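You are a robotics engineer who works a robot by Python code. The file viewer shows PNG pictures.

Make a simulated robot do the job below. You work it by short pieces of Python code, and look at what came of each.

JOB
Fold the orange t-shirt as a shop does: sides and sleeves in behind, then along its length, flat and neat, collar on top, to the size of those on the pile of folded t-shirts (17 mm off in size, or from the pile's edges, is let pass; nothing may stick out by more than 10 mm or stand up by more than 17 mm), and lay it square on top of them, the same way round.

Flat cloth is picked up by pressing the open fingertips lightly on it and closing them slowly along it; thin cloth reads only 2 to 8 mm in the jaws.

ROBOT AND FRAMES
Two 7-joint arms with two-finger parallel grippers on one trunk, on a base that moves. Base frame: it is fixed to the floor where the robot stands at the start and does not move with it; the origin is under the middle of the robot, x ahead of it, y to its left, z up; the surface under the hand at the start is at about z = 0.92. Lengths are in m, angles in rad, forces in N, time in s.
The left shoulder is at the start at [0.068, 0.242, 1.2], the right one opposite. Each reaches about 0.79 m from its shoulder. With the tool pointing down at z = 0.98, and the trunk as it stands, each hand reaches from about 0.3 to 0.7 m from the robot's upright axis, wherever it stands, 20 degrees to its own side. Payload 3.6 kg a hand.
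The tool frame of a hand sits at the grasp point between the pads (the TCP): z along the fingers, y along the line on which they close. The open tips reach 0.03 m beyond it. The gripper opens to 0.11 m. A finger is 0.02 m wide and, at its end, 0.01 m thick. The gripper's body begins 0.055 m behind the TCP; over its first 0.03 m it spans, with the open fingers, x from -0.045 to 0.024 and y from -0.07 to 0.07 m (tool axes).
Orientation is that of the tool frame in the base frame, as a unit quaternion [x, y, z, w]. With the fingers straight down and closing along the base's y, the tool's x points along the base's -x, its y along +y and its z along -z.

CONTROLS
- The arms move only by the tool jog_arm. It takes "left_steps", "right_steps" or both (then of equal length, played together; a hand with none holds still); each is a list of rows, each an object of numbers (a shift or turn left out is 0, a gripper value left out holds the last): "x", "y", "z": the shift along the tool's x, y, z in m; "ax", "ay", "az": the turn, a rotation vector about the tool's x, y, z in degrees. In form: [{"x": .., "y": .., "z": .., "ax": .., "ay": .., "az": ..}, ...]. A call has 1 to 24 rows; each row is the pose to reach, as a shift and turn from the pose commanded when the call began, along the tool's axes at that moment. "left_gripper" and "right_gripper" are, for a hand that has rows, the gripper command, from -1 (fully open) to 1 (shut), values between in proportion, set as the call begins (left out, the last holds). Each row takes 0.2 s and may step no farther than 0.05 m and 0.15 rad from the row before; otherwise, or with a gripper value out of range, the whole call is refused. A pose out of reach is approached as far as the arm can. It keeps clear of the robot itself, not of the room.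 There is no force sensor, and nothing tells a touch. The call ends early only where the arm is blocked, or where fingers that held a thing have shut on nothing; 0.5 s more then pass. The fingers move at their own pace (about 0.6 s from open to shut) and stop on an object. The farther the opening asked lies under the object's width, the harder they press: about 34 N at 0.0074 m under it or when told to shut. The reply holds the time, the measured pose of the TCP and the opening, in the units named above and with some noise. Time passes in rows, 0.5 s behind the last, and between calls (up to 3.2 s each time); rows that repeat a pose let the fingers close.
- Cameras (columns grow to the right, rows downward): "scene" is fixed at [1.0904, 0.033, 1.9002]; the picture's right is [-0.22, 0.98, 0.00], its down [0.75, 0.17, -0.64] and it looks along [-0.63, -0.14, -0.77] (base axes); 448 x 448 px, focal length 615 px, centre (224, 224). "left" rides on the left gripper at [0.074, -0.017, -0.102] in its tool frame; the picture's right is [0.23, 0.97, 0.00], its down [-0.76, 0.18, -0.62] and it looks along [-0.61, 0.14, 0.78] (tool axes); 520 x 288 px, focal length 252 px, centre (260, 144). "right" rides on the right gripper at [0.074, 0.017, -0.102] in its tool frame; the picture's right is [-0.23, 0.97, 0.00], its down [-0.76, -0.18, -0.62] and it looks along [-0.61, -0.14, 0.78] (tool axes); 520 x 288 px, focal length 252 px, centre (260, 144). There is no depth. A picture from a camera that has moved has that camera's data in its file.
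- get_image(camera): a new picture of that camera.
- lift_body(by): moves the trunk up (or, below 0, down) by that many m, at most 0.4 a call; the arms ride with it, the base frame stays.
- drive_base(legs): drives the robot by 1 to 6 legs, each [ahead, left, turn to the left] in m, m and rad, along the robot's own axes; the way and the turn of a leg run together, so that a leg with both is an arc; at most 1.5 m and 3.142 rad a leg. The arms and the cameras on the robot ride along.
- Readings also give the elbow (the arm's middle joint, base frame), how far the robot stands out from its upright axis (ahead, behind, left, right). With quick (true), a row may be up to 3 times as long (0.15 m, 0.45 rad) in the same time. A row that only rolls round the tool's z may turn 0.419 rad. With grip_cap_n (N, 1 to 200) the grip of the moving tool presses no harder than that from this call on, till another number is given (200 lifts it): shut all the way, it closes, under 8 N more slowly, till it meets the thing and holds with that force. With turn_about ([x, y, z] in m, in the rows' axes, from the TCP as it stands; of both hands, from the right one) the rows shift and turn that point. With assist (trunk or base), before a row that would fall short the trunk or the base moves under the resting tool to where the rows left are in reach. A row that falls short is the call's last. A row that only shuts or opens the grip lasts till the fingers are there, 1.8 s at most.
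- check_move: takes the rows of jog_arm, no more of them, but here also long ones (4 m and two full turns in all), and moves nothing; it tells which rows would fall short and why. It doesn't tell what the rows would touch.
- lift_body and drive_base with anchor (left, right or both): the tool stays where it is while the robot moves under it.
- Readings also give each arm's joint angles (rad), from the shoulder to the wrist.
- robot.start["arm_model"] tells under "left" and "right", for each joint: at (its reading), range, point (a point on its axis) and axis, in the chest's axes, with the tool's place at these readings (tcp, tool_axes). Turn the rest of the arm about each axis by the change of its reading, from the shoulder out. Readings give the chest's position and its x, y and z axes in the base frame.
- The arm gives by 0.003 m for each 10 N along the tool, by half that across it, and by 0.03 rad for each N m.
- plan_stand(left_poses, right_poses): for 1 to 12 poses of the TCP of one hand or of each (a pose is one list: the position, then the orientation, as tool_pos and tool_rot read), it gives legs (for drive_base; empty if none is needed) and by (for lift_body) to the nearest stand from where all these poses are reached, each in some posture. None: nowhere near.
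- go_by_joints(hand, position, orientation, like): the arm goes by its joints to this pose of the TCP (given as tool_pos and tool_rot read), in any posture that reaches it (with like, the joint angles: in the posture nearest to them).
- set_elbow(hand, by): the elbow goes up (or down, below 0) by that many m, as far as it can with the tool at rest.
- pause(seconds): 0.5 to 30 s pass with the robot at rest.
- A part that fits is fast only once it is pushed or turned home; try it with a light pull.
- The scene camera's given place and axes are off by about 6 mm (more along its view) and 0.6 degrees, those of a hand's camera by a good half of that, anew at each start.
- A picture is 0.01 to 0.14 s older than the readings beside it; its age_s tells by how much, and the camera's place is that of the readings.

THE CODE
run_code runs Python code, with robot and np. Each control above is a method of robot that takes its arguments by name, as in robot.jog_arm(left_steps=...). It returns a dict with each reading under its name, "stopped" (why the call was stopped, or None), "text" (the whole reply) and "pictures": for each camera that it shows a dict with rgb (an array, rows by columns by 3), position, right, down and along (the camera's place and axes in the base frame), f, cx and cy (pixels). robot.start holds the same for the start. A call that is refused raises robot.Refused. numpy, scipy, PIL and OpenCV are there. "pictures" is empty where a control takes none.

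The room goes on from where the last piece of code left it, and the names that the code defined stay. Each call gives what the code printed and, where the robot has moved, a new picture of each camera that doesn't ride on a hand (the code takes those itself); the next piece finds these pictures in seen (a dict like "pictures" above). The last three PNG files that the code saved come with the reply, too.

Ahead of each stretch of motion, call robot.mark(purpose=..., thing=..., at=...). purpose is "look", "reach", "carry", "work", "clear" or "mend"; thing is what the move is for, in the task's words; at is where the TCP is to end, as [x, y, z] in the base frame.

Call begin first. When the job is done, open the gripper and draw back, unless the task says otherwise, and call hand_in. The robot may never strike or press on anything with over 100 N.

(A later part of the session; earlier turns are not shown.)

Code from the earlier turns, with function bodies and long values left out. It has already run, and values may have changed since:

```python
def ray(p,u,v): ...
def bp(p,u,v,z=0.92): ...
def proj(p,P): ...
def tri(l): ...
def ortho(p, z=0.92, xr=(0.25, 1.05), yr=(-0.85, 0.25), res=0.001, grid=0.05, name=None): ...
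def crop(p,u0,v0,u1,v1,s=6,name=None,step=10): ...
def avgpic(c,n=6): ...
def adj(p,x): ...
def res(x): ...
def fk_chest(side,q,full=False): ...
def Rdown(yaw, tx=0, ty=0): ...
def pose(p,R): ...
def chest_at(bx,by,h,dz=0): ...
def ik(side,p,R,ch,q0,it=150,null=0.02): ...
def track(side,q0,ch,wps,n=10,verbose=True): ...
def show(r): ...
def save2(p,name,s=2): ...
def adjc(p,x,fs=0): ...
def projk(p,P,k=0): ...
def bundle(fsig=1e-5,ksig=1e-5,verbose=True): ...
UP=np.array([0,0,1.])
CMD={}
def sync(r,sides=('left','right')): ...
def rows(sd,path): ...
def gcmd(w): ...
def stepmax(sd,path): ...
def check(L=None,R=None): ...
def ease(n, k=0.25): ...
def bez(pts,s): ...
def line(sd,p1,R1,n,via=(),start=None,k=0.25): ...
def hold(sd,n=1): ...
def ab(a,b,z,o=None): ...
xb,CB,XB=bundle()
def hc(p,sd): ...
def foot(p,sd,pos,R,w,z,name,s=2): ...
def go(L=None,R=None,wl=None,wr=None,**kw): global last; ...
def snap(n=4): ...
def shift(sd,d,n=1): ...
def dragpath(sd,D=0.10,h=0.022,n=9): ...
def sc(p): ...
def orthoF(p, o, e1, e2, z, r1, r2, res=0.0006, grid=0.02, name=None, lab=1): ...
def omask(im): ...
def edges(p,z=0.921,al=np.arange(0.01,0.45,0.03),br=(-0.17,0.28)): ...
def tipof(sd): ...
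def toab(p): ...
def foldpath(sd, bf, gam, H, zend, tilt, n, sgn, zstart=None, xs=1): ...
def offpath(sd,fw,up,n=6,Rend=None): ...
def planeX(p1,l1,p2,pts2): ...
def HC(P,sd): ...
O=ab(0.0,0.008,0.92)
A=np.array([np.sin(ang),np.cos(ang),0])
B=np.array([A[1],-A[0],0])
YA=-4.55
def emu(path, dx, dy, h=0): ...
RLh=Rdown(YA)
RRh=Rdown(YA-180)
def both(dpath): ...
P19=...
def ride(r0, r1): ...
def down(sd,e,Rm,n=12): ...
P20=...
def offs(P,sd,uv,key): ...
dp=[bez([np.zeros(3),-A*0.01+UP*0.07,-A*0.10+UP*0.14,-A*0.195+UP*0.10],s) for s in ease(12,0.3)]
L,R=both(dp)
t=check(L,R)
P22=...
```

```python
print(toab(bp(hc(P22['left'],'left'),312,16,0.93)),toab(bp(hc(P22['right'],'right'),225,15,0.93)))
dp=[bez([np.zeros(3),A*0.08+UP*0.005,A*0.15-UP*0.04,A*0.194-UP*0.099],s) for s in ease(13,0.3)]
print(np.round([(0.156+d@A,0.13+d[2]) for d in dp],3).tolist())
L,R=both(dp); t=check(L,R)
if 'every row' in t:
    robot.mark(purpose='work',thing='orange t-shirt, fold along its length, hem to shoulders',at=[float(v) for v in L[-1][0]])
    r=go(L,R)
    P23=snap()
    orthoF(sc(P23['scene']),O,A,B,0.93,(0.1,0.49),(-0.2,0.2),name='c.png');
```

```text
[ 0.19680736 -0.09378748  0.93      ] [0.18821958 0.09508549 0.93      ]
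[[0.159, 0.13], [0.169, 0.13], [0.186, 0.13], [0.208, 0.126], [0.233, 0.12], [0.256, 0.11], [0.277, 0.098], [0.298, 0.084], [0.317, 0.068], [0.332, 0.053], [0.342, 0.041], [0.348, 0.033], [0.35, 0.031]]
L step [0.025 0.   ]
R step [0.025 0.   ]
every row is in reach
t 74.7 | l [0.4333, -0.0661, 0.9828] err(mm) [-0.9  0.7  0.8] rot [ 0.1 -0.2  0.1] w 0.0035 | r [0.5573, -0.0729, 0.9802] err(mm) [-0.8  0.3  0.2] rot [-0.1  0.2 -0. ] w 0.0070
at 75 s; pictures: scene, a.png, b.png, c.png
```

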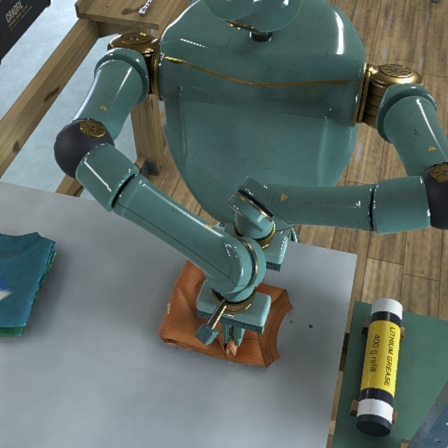

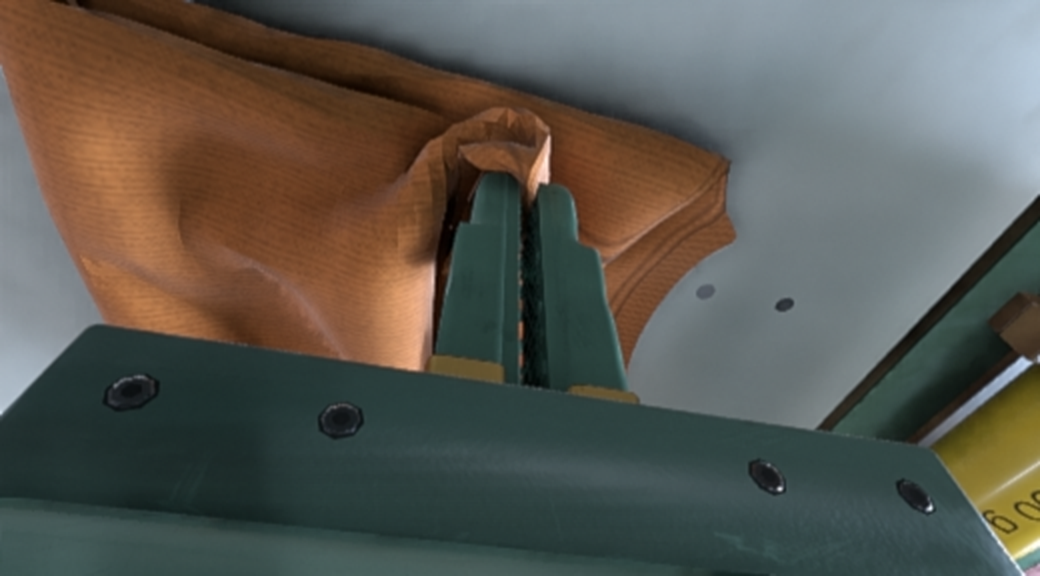

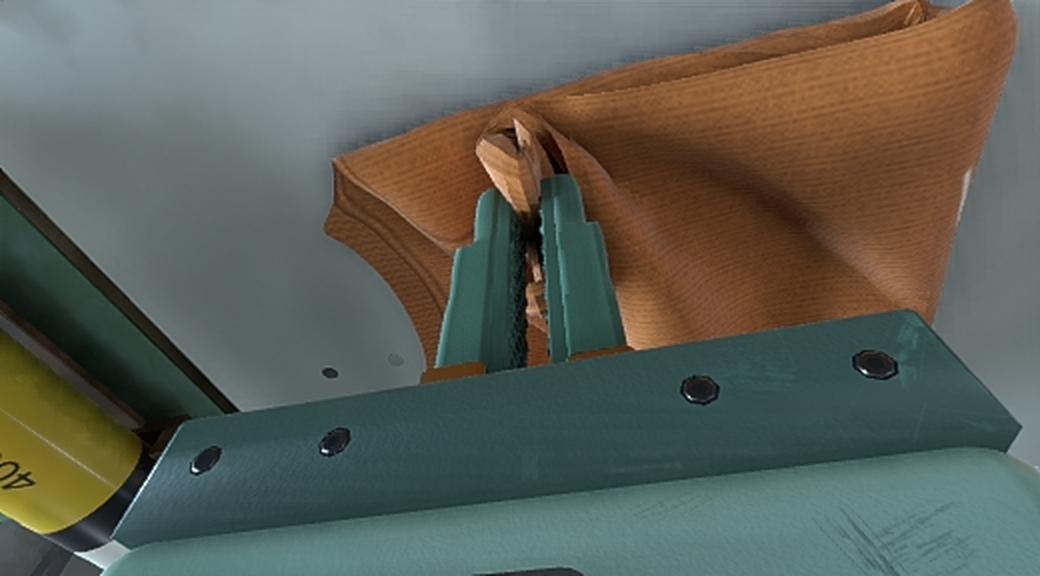

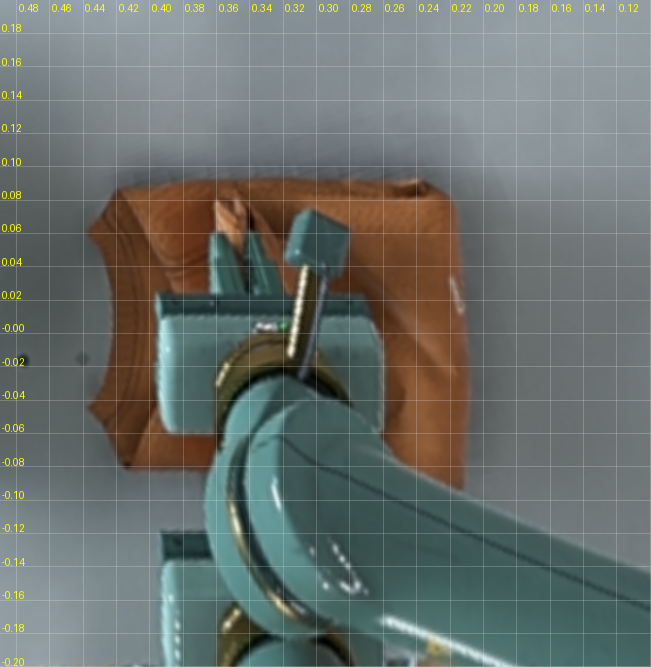

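```python
dp=[]
for s in ease(10,0.25):
    d=0.078*s; dp.append(A*d+UP*(max(0,d-0.05)**2*32))
L,R=both(dp); t=check(L,R)
if 'every row' in t:
    robot.mark(purpose='clear',thing='orange t-shirt, let go of the hem and unroll it',at=[float(v) for v in L[-1][0]])
    r=go(L,R,wl=0.03,wr=0.03)
    P24=snap()
    orthoF(sc(P24['scene']),O,A,B,0.93,(0.1,0.49),(-0.2,0.2),name='c.png');
```

```text
L step [0.014 0.   ]
R step [0.014 0.   ]
every row is in reach
t 77.3 | l [0.4391, 0.012, 1.0079] err(mm) [-1.3  1.1  0.8] rot [ 0.1 -0.2  0.1] w 0.0304 | r [0.5631, 0.0052, 1.0052] err(mm) [-1.2  0.6  0.1] rot [-0.2  0.1 -0. ] w 0.0300
at 77 s; pictures: scene, a.png, b.png, c.png
```

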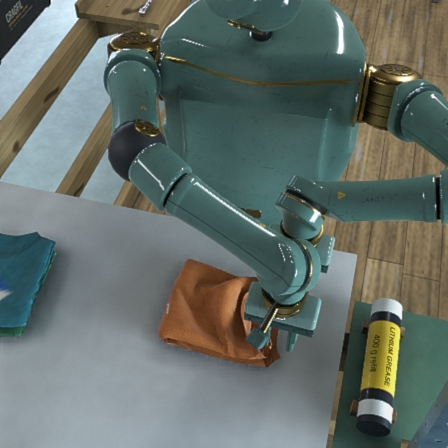

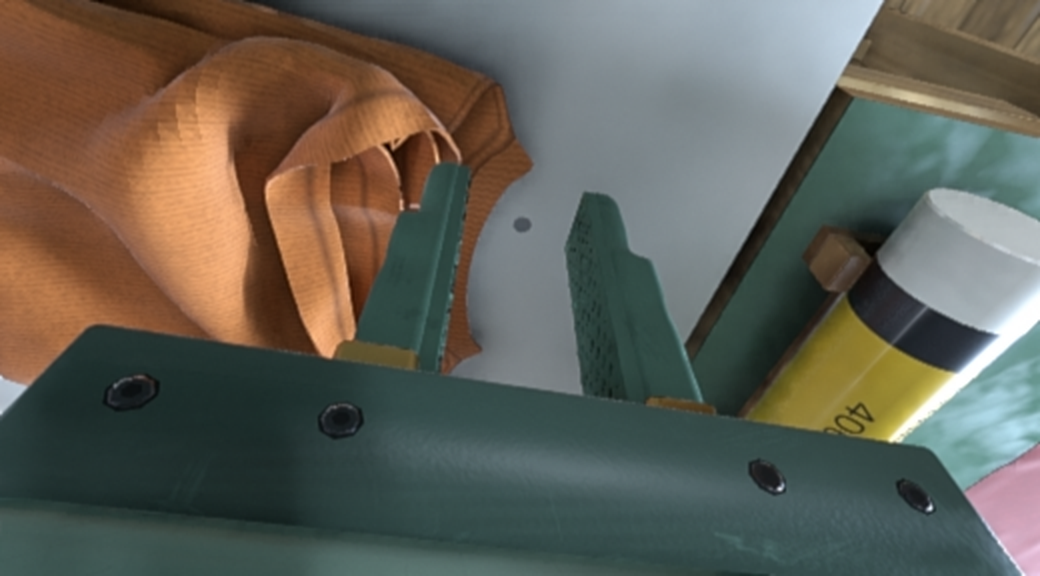

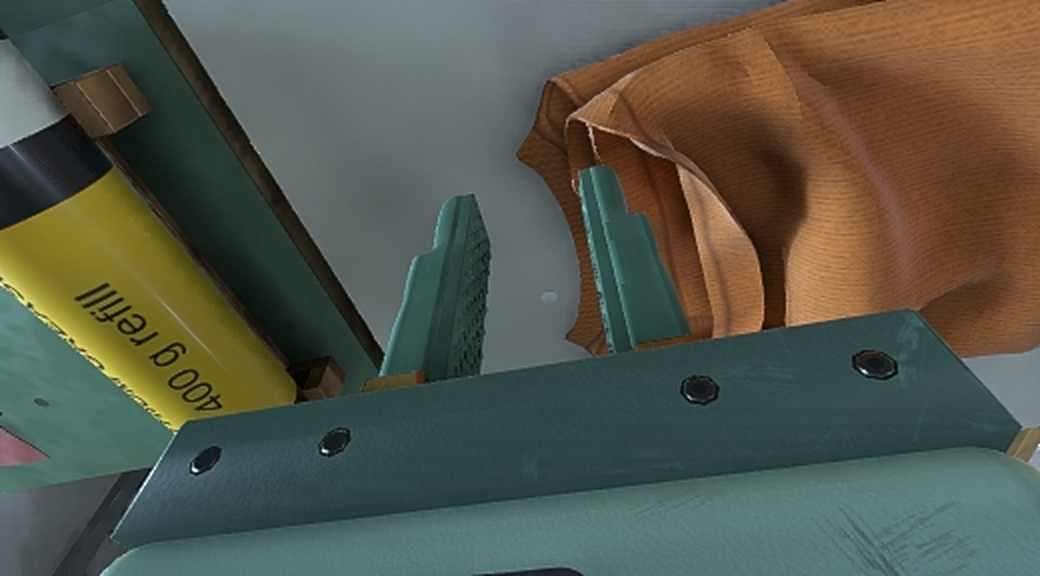

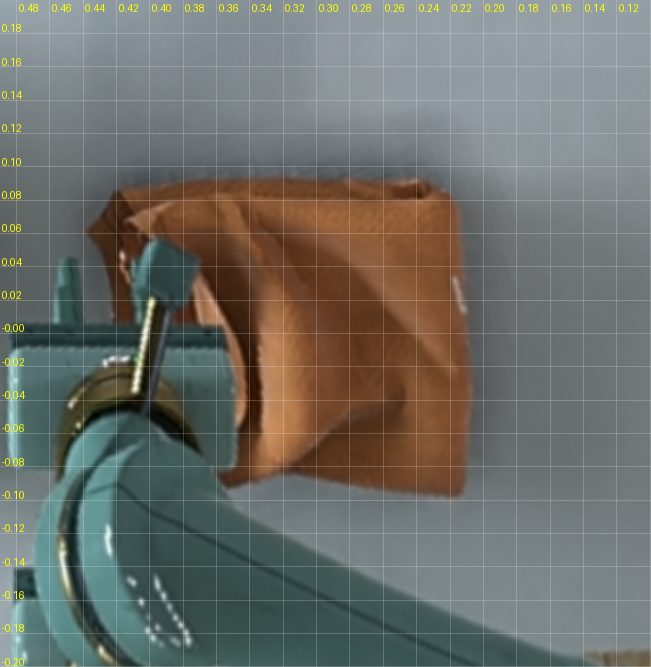

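```python
crop(P24['left'],0,0,280,200,4,'a.png',20)
crop(P24['right'],240,0,520,200,4,'b.png',20)
crop(P24['scene'],150,245,300,380,7,'c.png');
print('left off',offs(P24,'left',(261.2,112.5),'d1').round(4),'right off',offs(P24,'right',(274.7,148.5),'d1').round(4))
```

```text
left off [-0.0012  0.0007  0.    ] right off [-0.0021  0.0012  0.    ]
at 77 s; pictures: a.png, b.png, c.png
```

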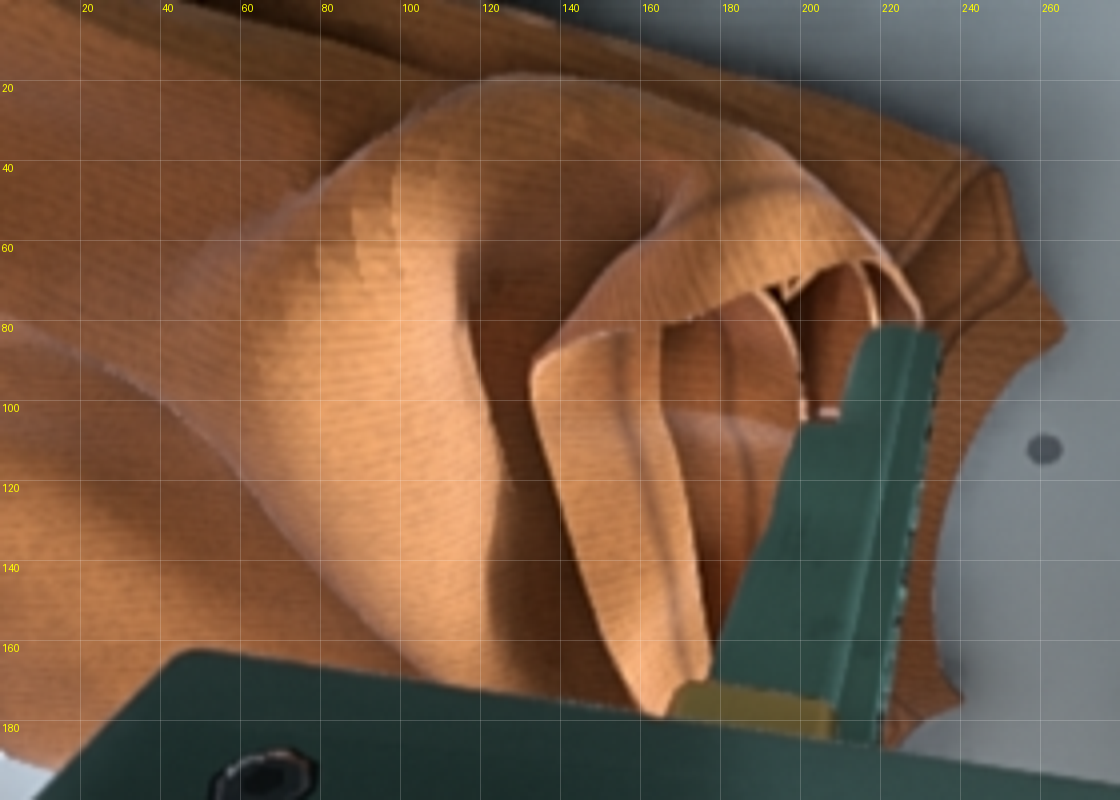

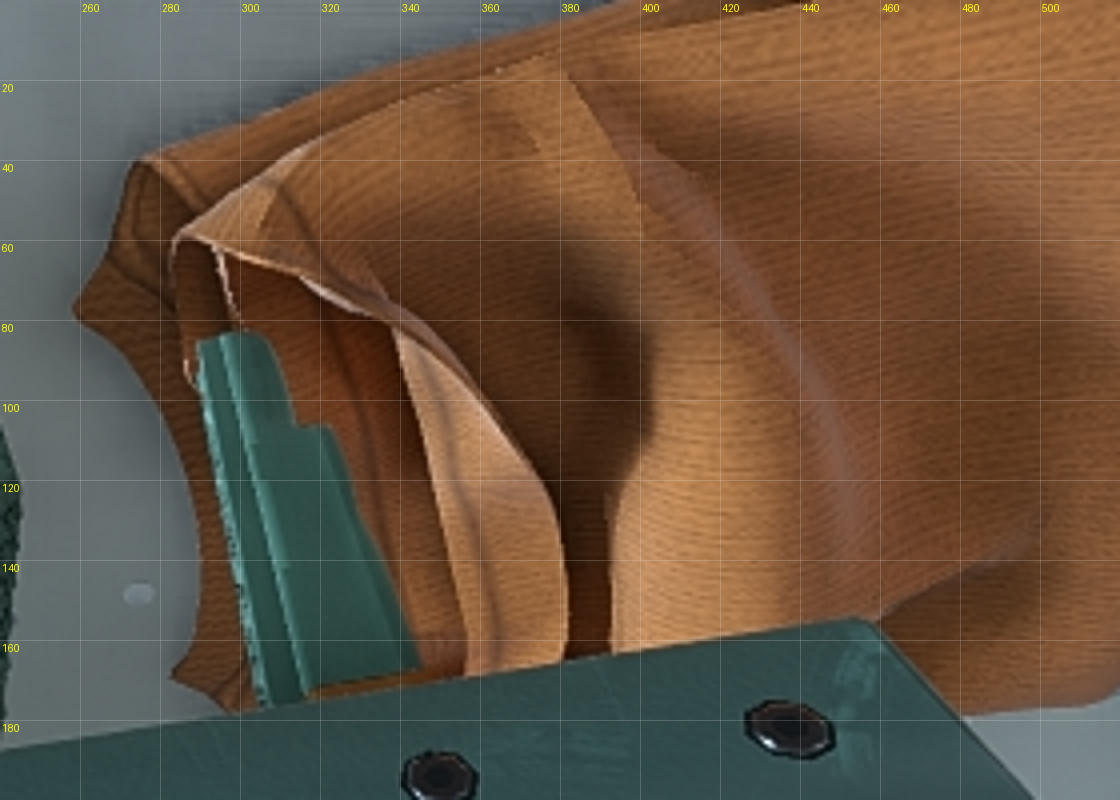

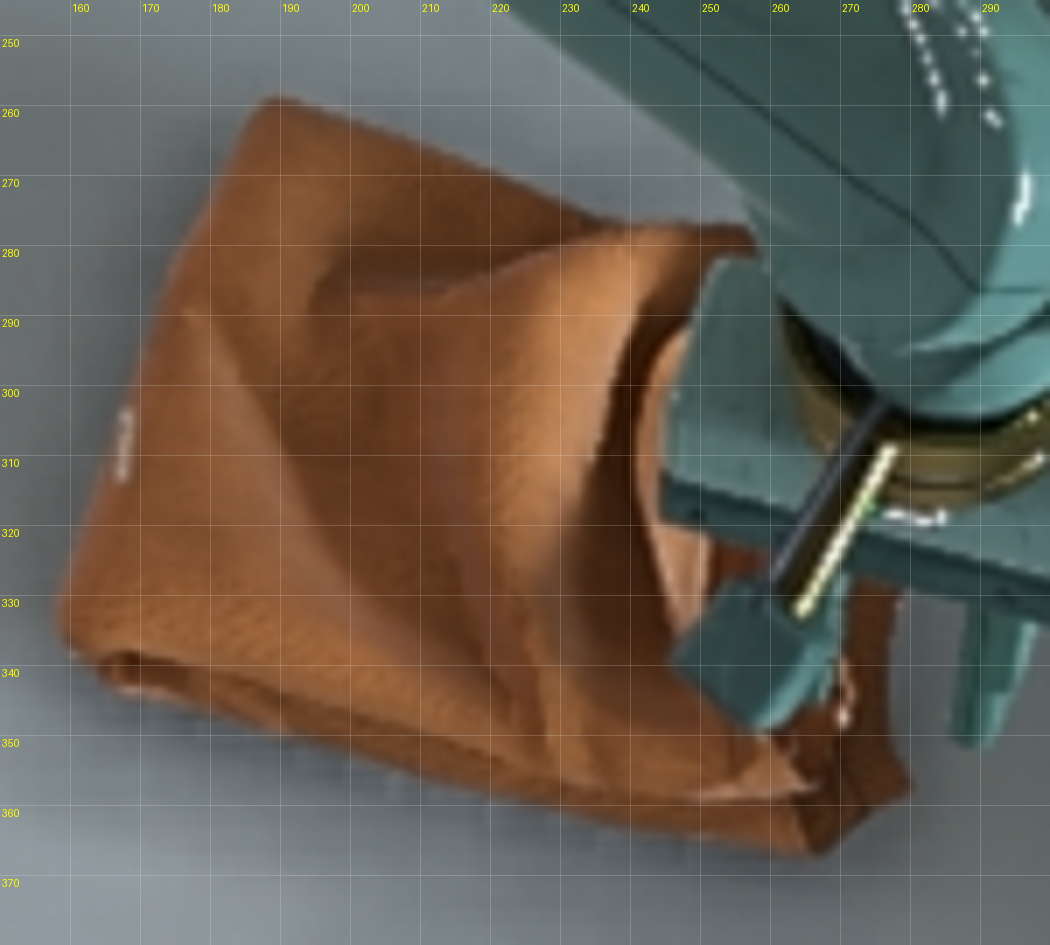

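```python
Lc=hc(P24['left'],'left');Rc=hc(P24['right'],'right');Sc=sc(P24['scene'])
for nm,l in dict(edgecorner=[(Lc,133,93),(Sc,245.5,293.5)],farcorner=[(Rc,286,58),(Sc,266,357)],crease=[(Rc,497,137),(Sc,194,288)],ridgeF=[(Rc,377,14),(Sc,229,356)],ridgeN=[(Lc,128,18),(Sc,250,277)],crest=[(Rc,393,135),(Lc,122,150),(Sc,236,304)],edge=[(Rc,382,145),(Lc,143,135),(Sc,240.8,310)]).items():
    X,e=tri(l); print(nm,toab(X).round(3),e)
s0=ab(0.272,-0.008,0.977)
L=line('left',s0,RLh,13,via=[CMD['left'][0]+UP*0.05-A*0.02,s0+UP*0.10],k=0.25)
wR=ab(0.335,0.128,1.03)
R=line('right',wR,RRh,9,via=[CMD['right'][0]+UP*0.03+B*0.035-A*0.02],k=0.3); R+=[R[-1]]*4
print([toab(p).round(3).tolist() for p,_ in L]); print([round(float((b[0]-a[0])@B),3) for a,b in zip(L,R)])
check(L,R)
```

```text
edgecorner [ 0.347 -0.037  0.951] [array([0.9, 0.2]), array([-0.3, -0.2])]
farcorner [0.415 0.077 0.948] [array([-1.3,  0.9]), array([-0.6,  0.1])]
crease [ 0.25  -0.029  0.942] [array([ 1.2, -2.7]), array([ 0.8, -1. ])]
ridgeF [0.352 0.087 0.936] [array([0.3, 0.3]), array([0.1, 0.1])]
ridgeN [ 0.343 -0.082  0.942] [array([0.7, 0.2]), array([-0.2, -0.1])]
crest [0.342 0.003 0.964] [array([7.1, 5.2]), array([ 2.5, -1.9]), array([0.7, 2.7])]
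edge [ 0.35  -0.003  0.954] [array([ 0.1, -4.8]), array([-1.6,  0.6]), array([ 1.4, -1.7])]
[[0.427, -0.061, 1.009], [0.423, -0.06, 1.016], [0.413, -0.058, 1.026], [0.396, -0.053, 1.037], [0.376, -0.046, 1.044], [0.354, -0.039, 1.048], [0.331, -0.03, 1.047], [0.31, -0.023, 1.041], [0.293, -0.016, 1.03], [0.279, -0.011, 1.013], [0.274, -0.009, 0.994], [0.272, -0.008, 0.982], [0.272, -0.008, 0.977]]
[0.126, 0.132, 0.139, 0.145, 0.148, 0.151, 0.151, 0.149, 0.144, 0.139, 0.137, 0.136, 0.136]
L step [0.024 0.   ]
R step [0.021 0.   ]
every row is in reach
at 77 s; pictures: scene
```

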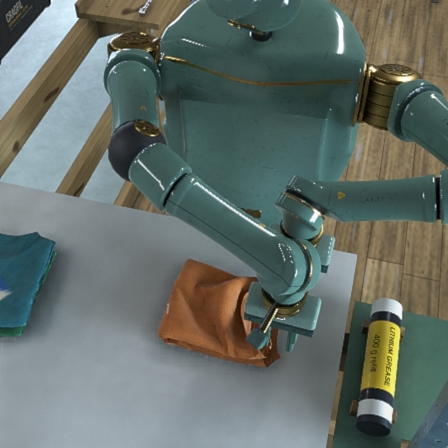

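```python
s0=ab(0.278,-0.008,0.974)
L=line('left',s0,RLh,11,via=[CMD['left'][0]+UP*0.02-A*0.03,s0+UP*0.065],k=0.25)
wR=ab(0.345,0.128,1.02)
R=line('right',wR,RRh,8,via=[CMD['right'][0]+UP*0.02+B*0.035-A*0.02],k=0.3); R+=[R[-1]]*3
print([toab(p).round(3).tolist() for p,_ in L]); print([round(float((b[0]-a[0])@B),3) for a,b in zip(L,R)])
t=check(L,R)
if 'every row' in t:
    robot.mark(purpose='mend',thing='orange t-shirt, stroke the rucked hem flat',at=[float(v) for v in ab(0.42,-0.008,0.966)])
    r=go(L,R,wl=0.004)
    L=line('left',ab(0.375,-0.008,0.969),RLh,8,k=0.3)
    r=go(L)
    P25=snap()
    orthoF(sc(P25['scene']),O,A,B,0.93,(0.1,0.49),(-0.2,0.2),name='c.png');
```

```text
[[0.426, -0.061, 1.008], [0.418, -0.06, 1.012], [0.401, -0.056, 1.017], [0.379, -0.048, 1.022], [0.354, -0.039, 1.023], [0.33, -0.03, 1.021], [0.308, -0.021, 1.015], [0.29, -0.013, 1.004], [0.281, -0.009, 0.989], [0.278, -0.008, 0.978], [0.278, -0.008, 0.974]]
[0.127, 0.133, 0.141, 0.145, 0.147, 0.149, 0.146, 0.141, 0.137, 0.136, 0.136]
L step [0.026 0.   ]
R step [0.022 0.   ]
every row is in reach
t 79.9 | l [0.481, -0.1413, 0.9743] err(mm) [-0.4  1.5  0.3] rot [ 0.1 -0.1  0.1] w 0.0047 | r [0.6209, -0.0867, 1.021] err(mm) [-1.3  0.1  1. ] rot [-0.2  0.2 -0. ] w 0.0300
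t 81.9 | l [0.4875, -0.0451, 0.9698] err(mm) [-1.5  1.   0.8] rot [-0.  -0.2  0.1] w 0.0039 | r [0.6209, -0.0867, 1.0208] err(mm) [-1.3  0.1  0.8] rot [-0.2  0.2 -0. ] w 0.0300
at 82 s; pictures: scene, a.png, b.png, c.png
```

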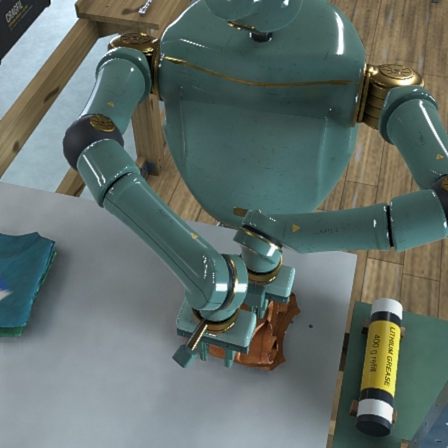

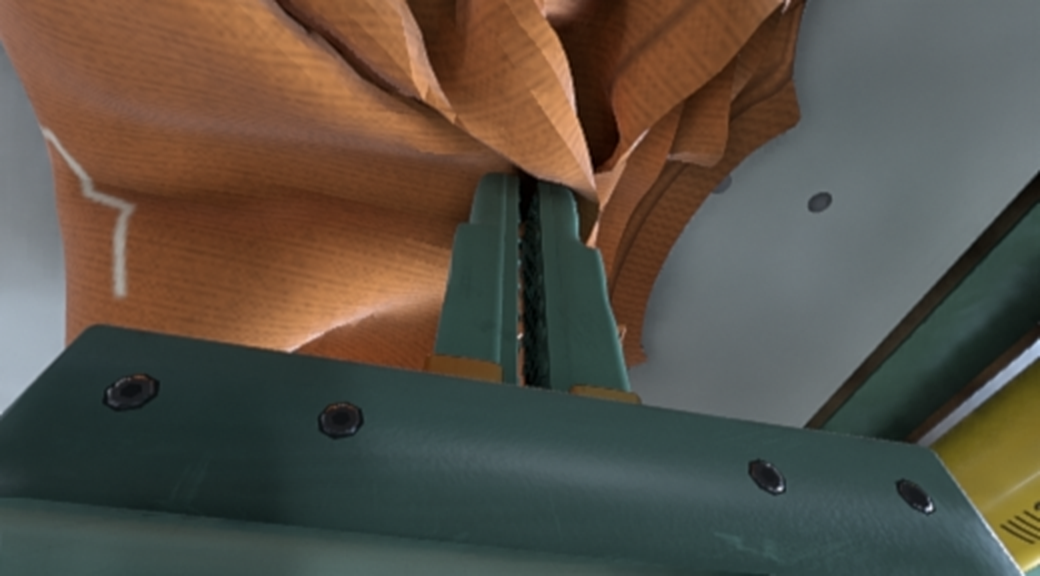

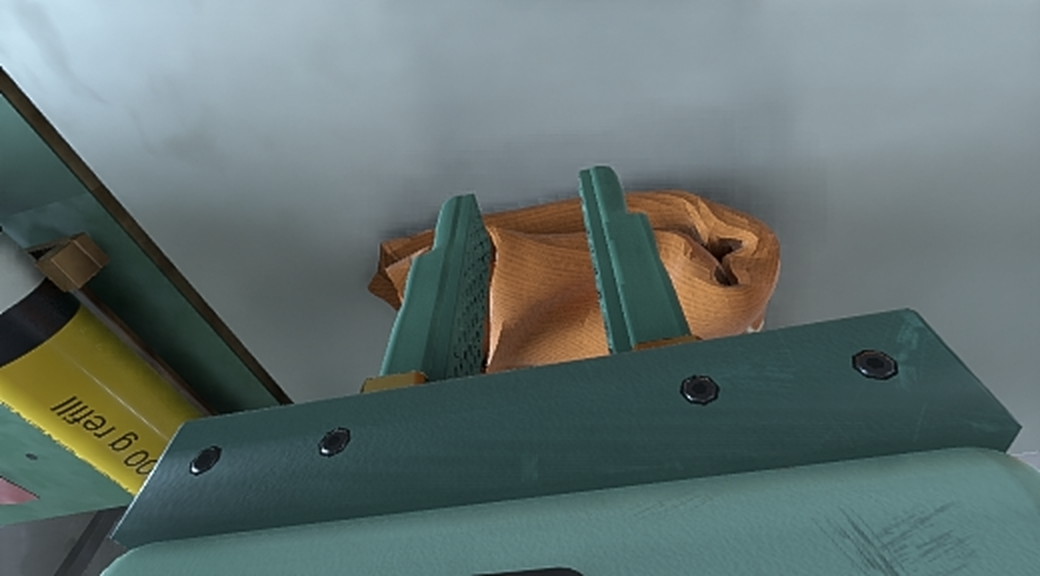

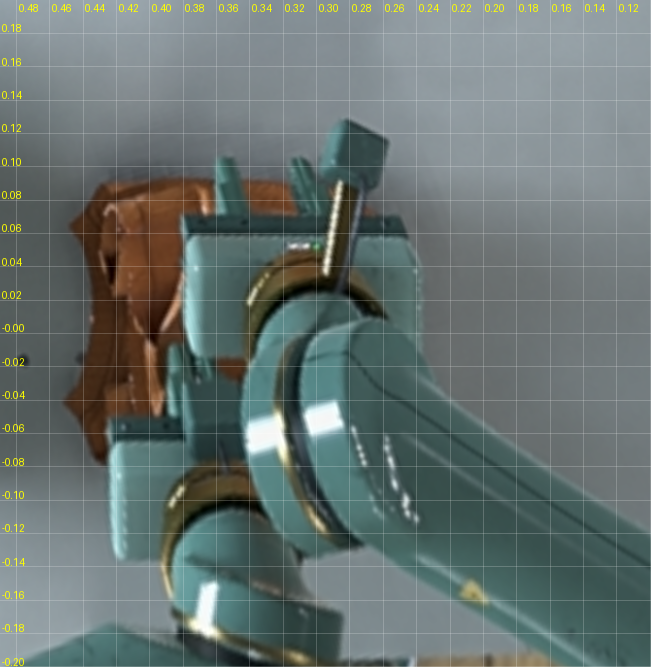

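```python
orthoF(hc(P25['left'],'left'),O,A,B,0.938,(0.2,0.48),(-0.08,0.11),res=0.0003,name='a.png')
orthoF(hc(P25['right'],'right'),O,A,B,0.932,(0.2,0.48),(0.0,0.13),res=0.0003,name='b.png')
crop(P25['scene'],160,245,310,380,7,'c.png');
```

```text
at 82 s; pictures: a.png, b.png, c.png
```

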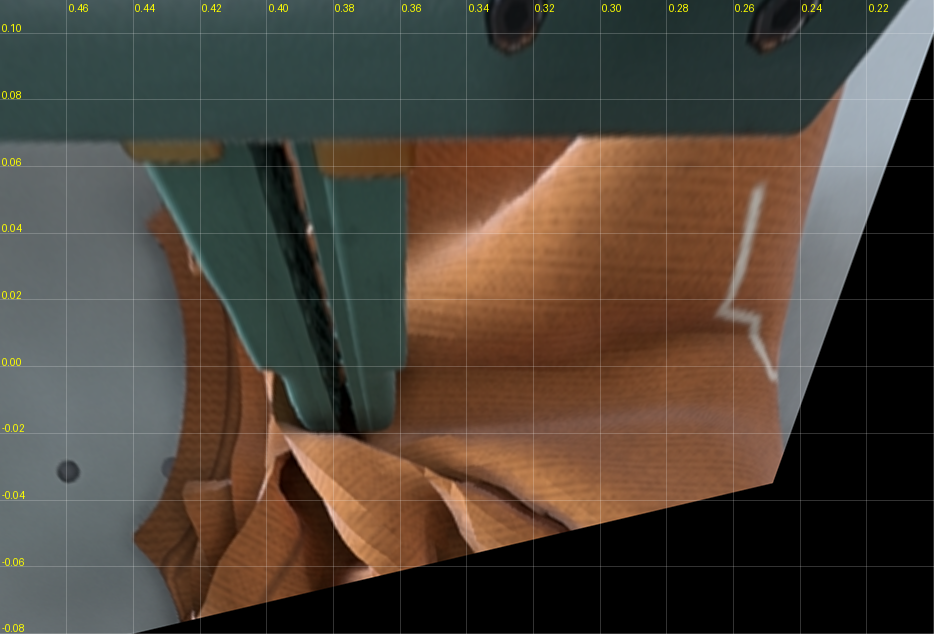

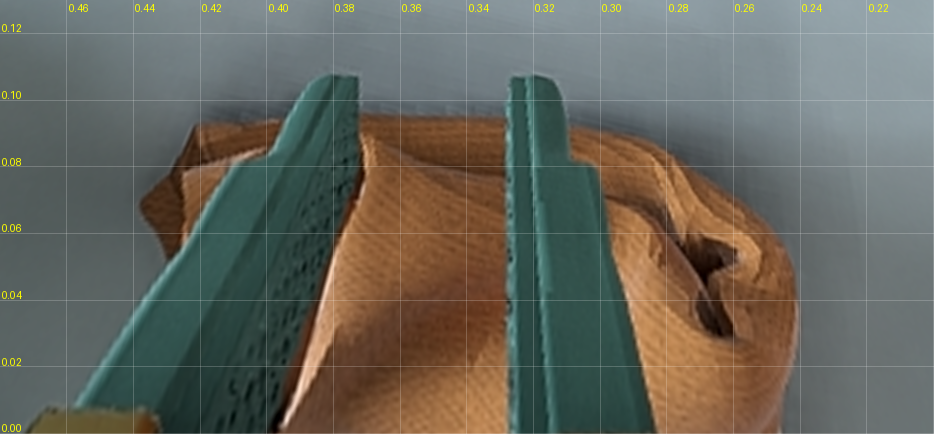

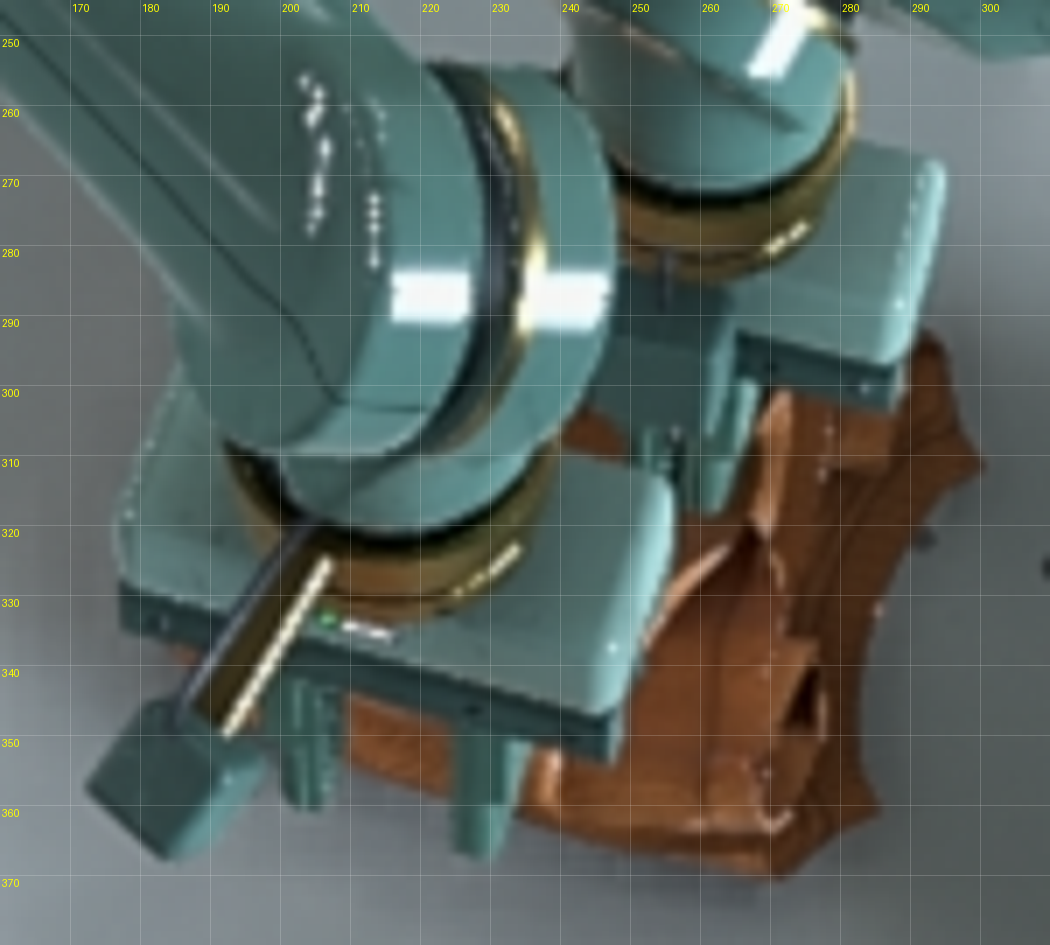

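```python
eL=ab(0.40,-0.066,1.03); eR=ab(0.402,0.068,1.03)
L=line('left',eL,RLh,9,via=[CMD['left'][0]+UP*0.055-A*0.008],k=0.3)
R=[CMD['right']]*2+line('right',eR,RRh,7,k=0.3)
print([round(float((b[0]-a[0])@B),3) for a,b in zip(L,R)])
t=check(L,R)
if 'every row' in t:
    robot.mark(purpose='mend',thing='orange t-shirt, take the hem corners again to reopen the bunched fold',at=[float(v) for v in eL])
    r=go(L,R,wl=0.05,wr=0.05)
    P26=snap()
    crop(P26['scene'],160,245,310,380,7,'c.png');
```

```text
[0.136, 0.137, 0.137, 0.135, 0.132, 0.131, 0.133, 0.134, 0.134]
L step [0.016 0.   ]
R step [0.017 0.   ]
every row is in reach
t 84.1 | l [0.4323, -0.0157, 1.0306] err(mm) [-0.9  0.9  0.6] rot [ 0.1 -0.1  0.1] w 0.0499 | r [0.5655, -0.0249, 1.0307] err(mm) [-1.5  0.3  0.7] rot [-0.2  0.2 -0. ] w 0.0499
at 84 s; pictures: scene, a.png, b.png, c.png
```

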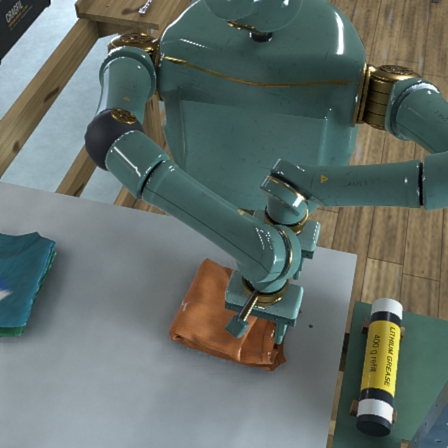

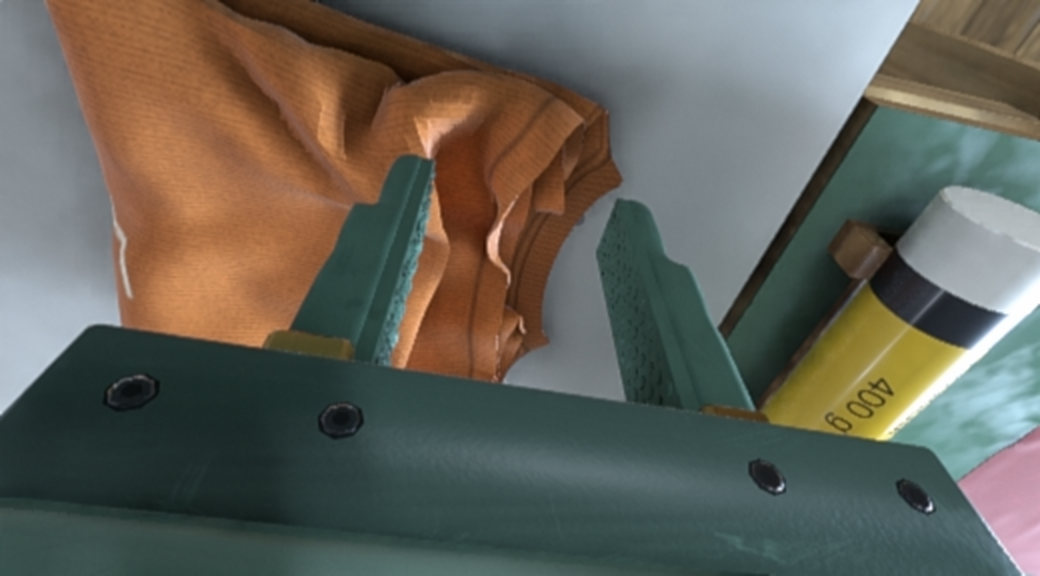

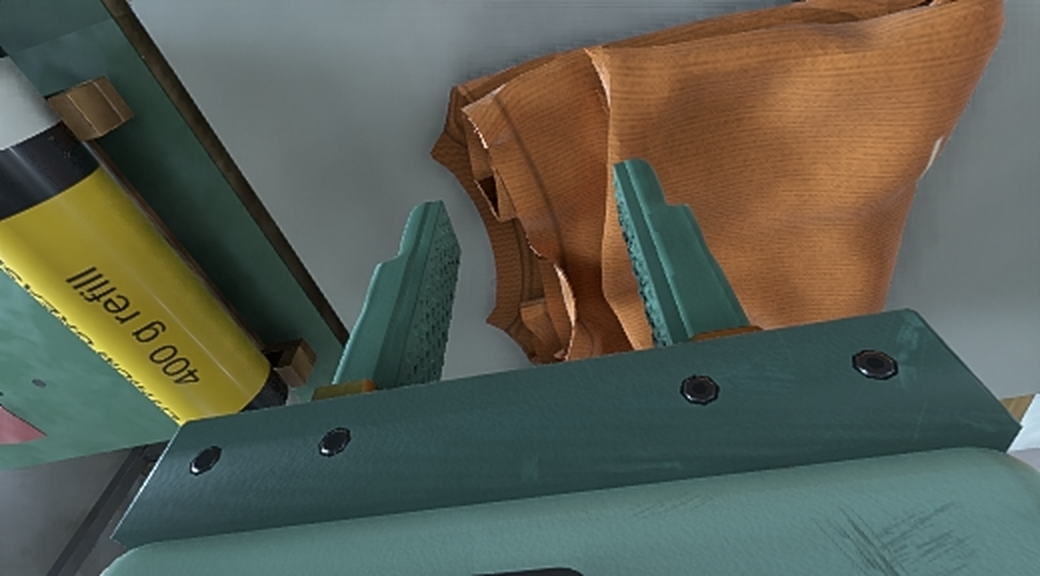

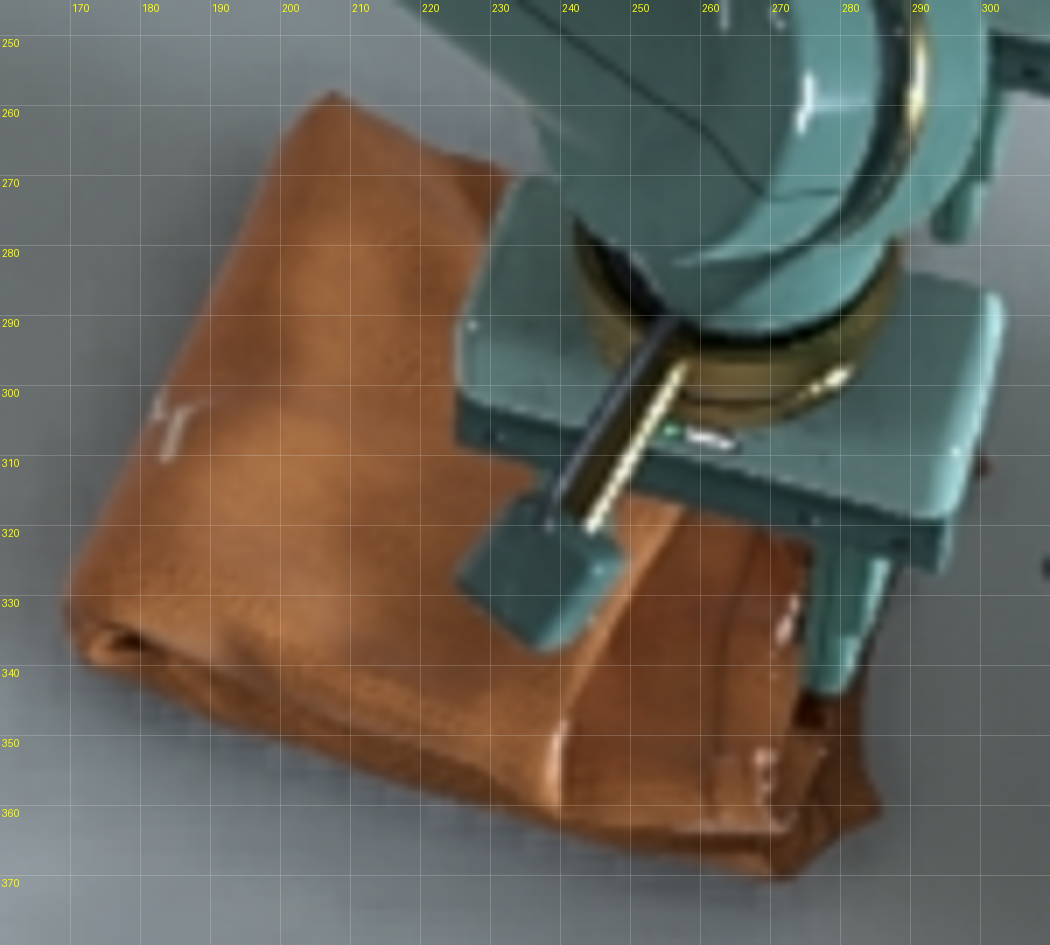

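```python
orthoF(hc(P26['left'],'left'),O,A,B,0.94,(0.2,0.48),(-0.11,0.09),res=0.0003,name='a.png')
orthoF(hc(P26['right'],'right'),O,A,B,0.94,(0.2,0.48),(-0.08,0.12),res=0.0003,name='b.png')
orthoF(sc(P26['scene']),O,A,B,0.94,(0.2,0.48),(-0.12,0.12),res=0.0003,name='c.png');
```

```text
at 84 s; pictures: a.png, b.png, c.png
```

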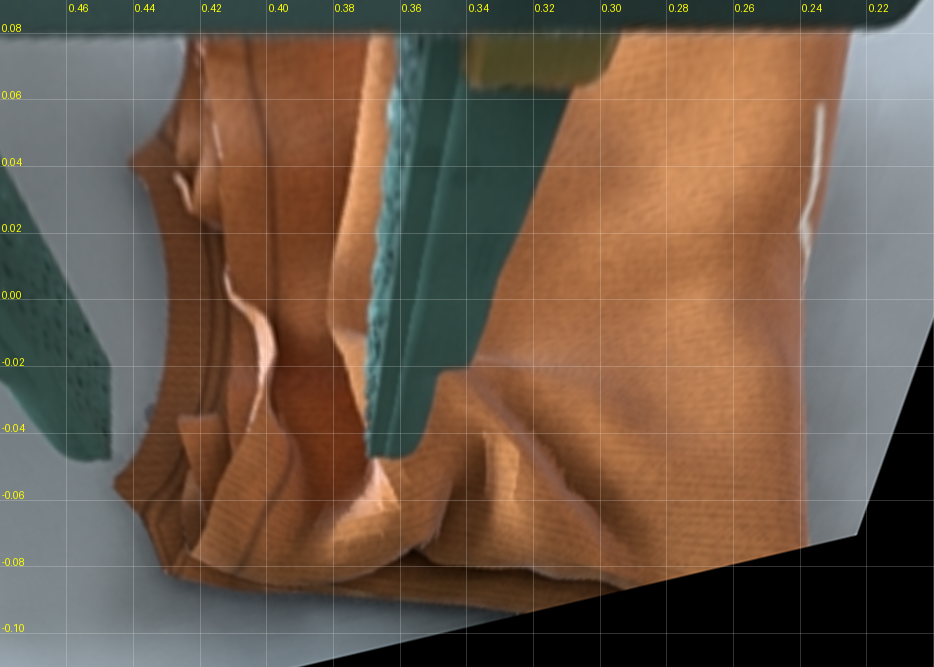

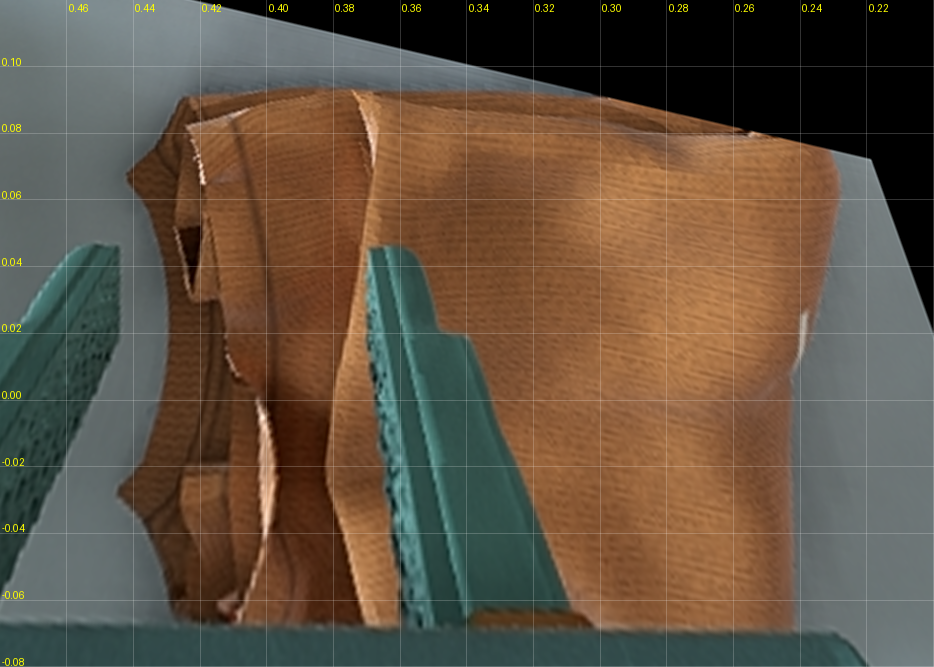

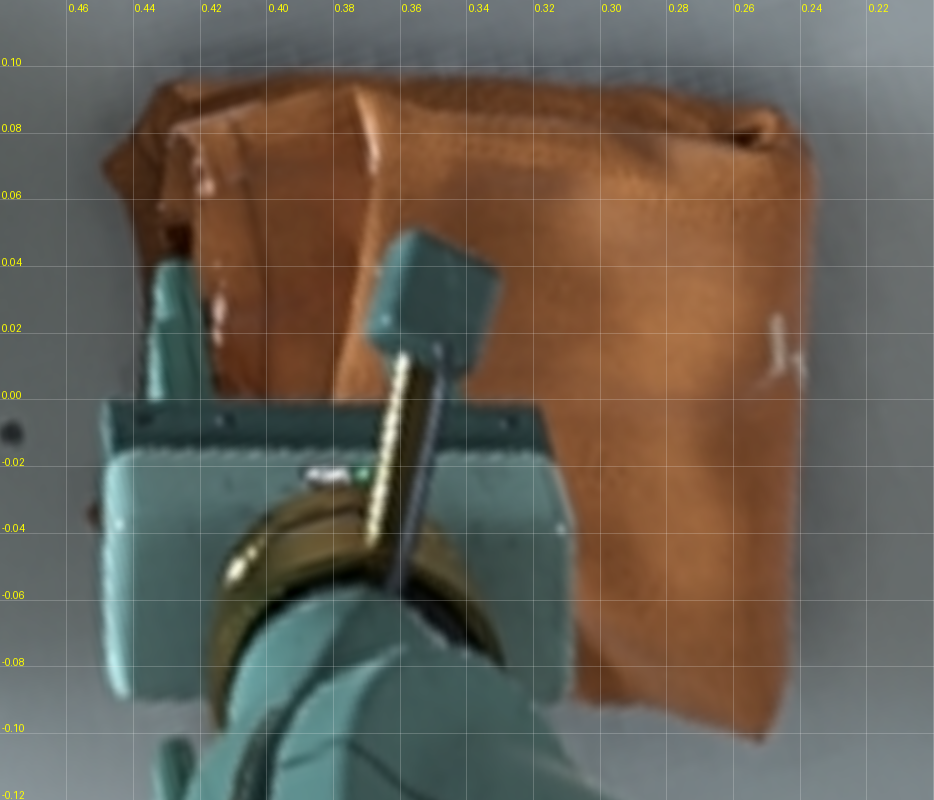

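```python
crop(P26['left'],130,0,330,200,5,'a.png',10)
crop(P26['right'],200,0,360,190,5,'b.png',10);
```

```text
at 84 s; pictures: a.png, b.png
```

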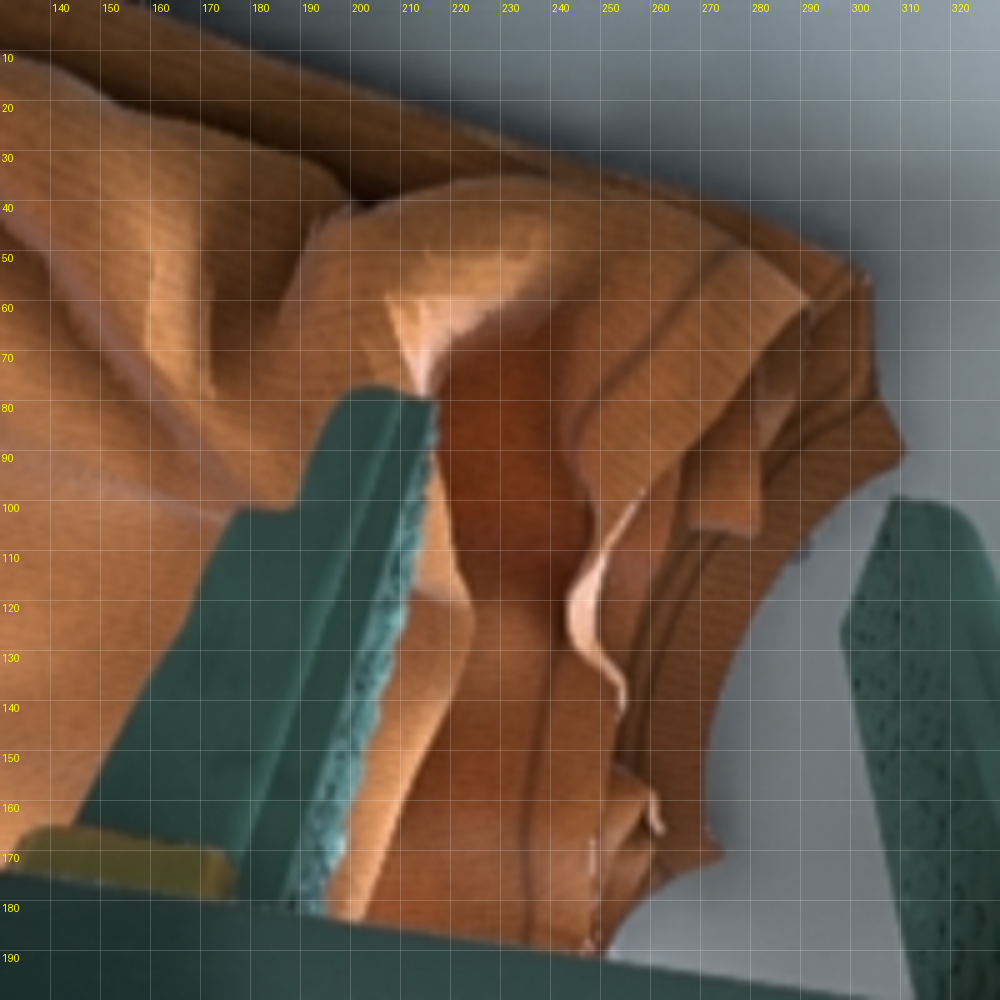

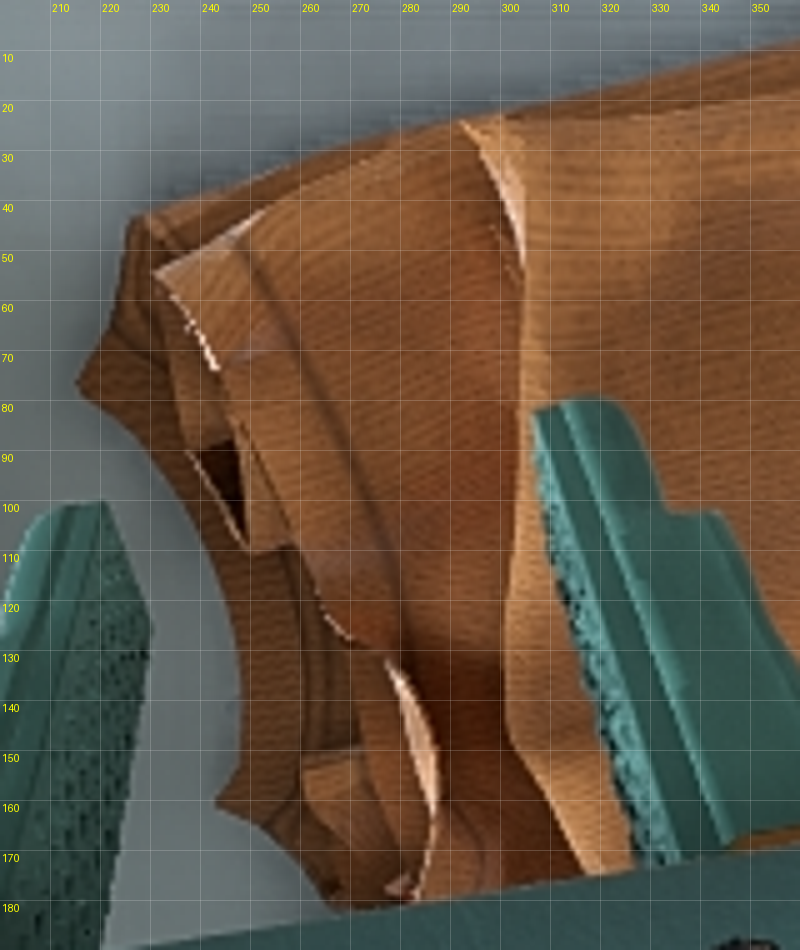

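```python
TZ={'left':0.9192,'right':0.917}; BG={'left':-0.063,'right':0.0715}; AO={'left':0.0,'right':-0.001}
def pinchpose(sd,a_in,w,z_in,dh):
    th=np.degrees(np.arcsin(dh/(w+0.006)))
    R=Rdown(YA,th) if sd=='left' else Rdown(YA-180,-th)
    yo=R[:,1]*(1 if sd=='left' else -1)
    tip=ab(a_in+AO[sd],BG[sd],TZ[sd]+z_in)+yo*w/2
    return tip-R[:,2]*0.03,R
W0=0.078
paths={}
for sd in ['left','right']:
    p1,R1=pinchpose(sd,0.361,W0,0.045,0.007)
    paths[sd]=line(sd,p1,R1,5,k=0.4)
t=check(paths['left'],paths['right'])
if 'every row' in t:
    robot.mark(purpose='reach',thing='orange t-shirt, folded, at both shoulders',at=[float(v) for v in pinchpose('left',0.352,W0,0.006,0.007)[0]])
    r=go(paths['left'],paths['right'],wl=W0,wr=W0)
    P27=snap()
    for sd,nm in (('left','a.png'),('right','b.png')):
        p,Rm=pinchpose(sd,0.352,W0,0.009,0.007); foot(P27[sd],sd,p,Rm,W0,0.925,nm)
```

```text
L step [0.013 0.028]
R step [0.014 0.028]
every row is in reach
t 85.7 | l [0.435, -0.0131, 0.9916] err(mm) [-1.4  1.4  0.8] rot [-0.  -0.1  0.2] w 0.0780 | r [0.5688, -0.0253, 0.9889] err(mm) [-1.6  0.9  0.3] rot [-0.3  0.  -0. ] w 0.0780
at 86 s; pictures: scene, c.png, a.png, b.png
```

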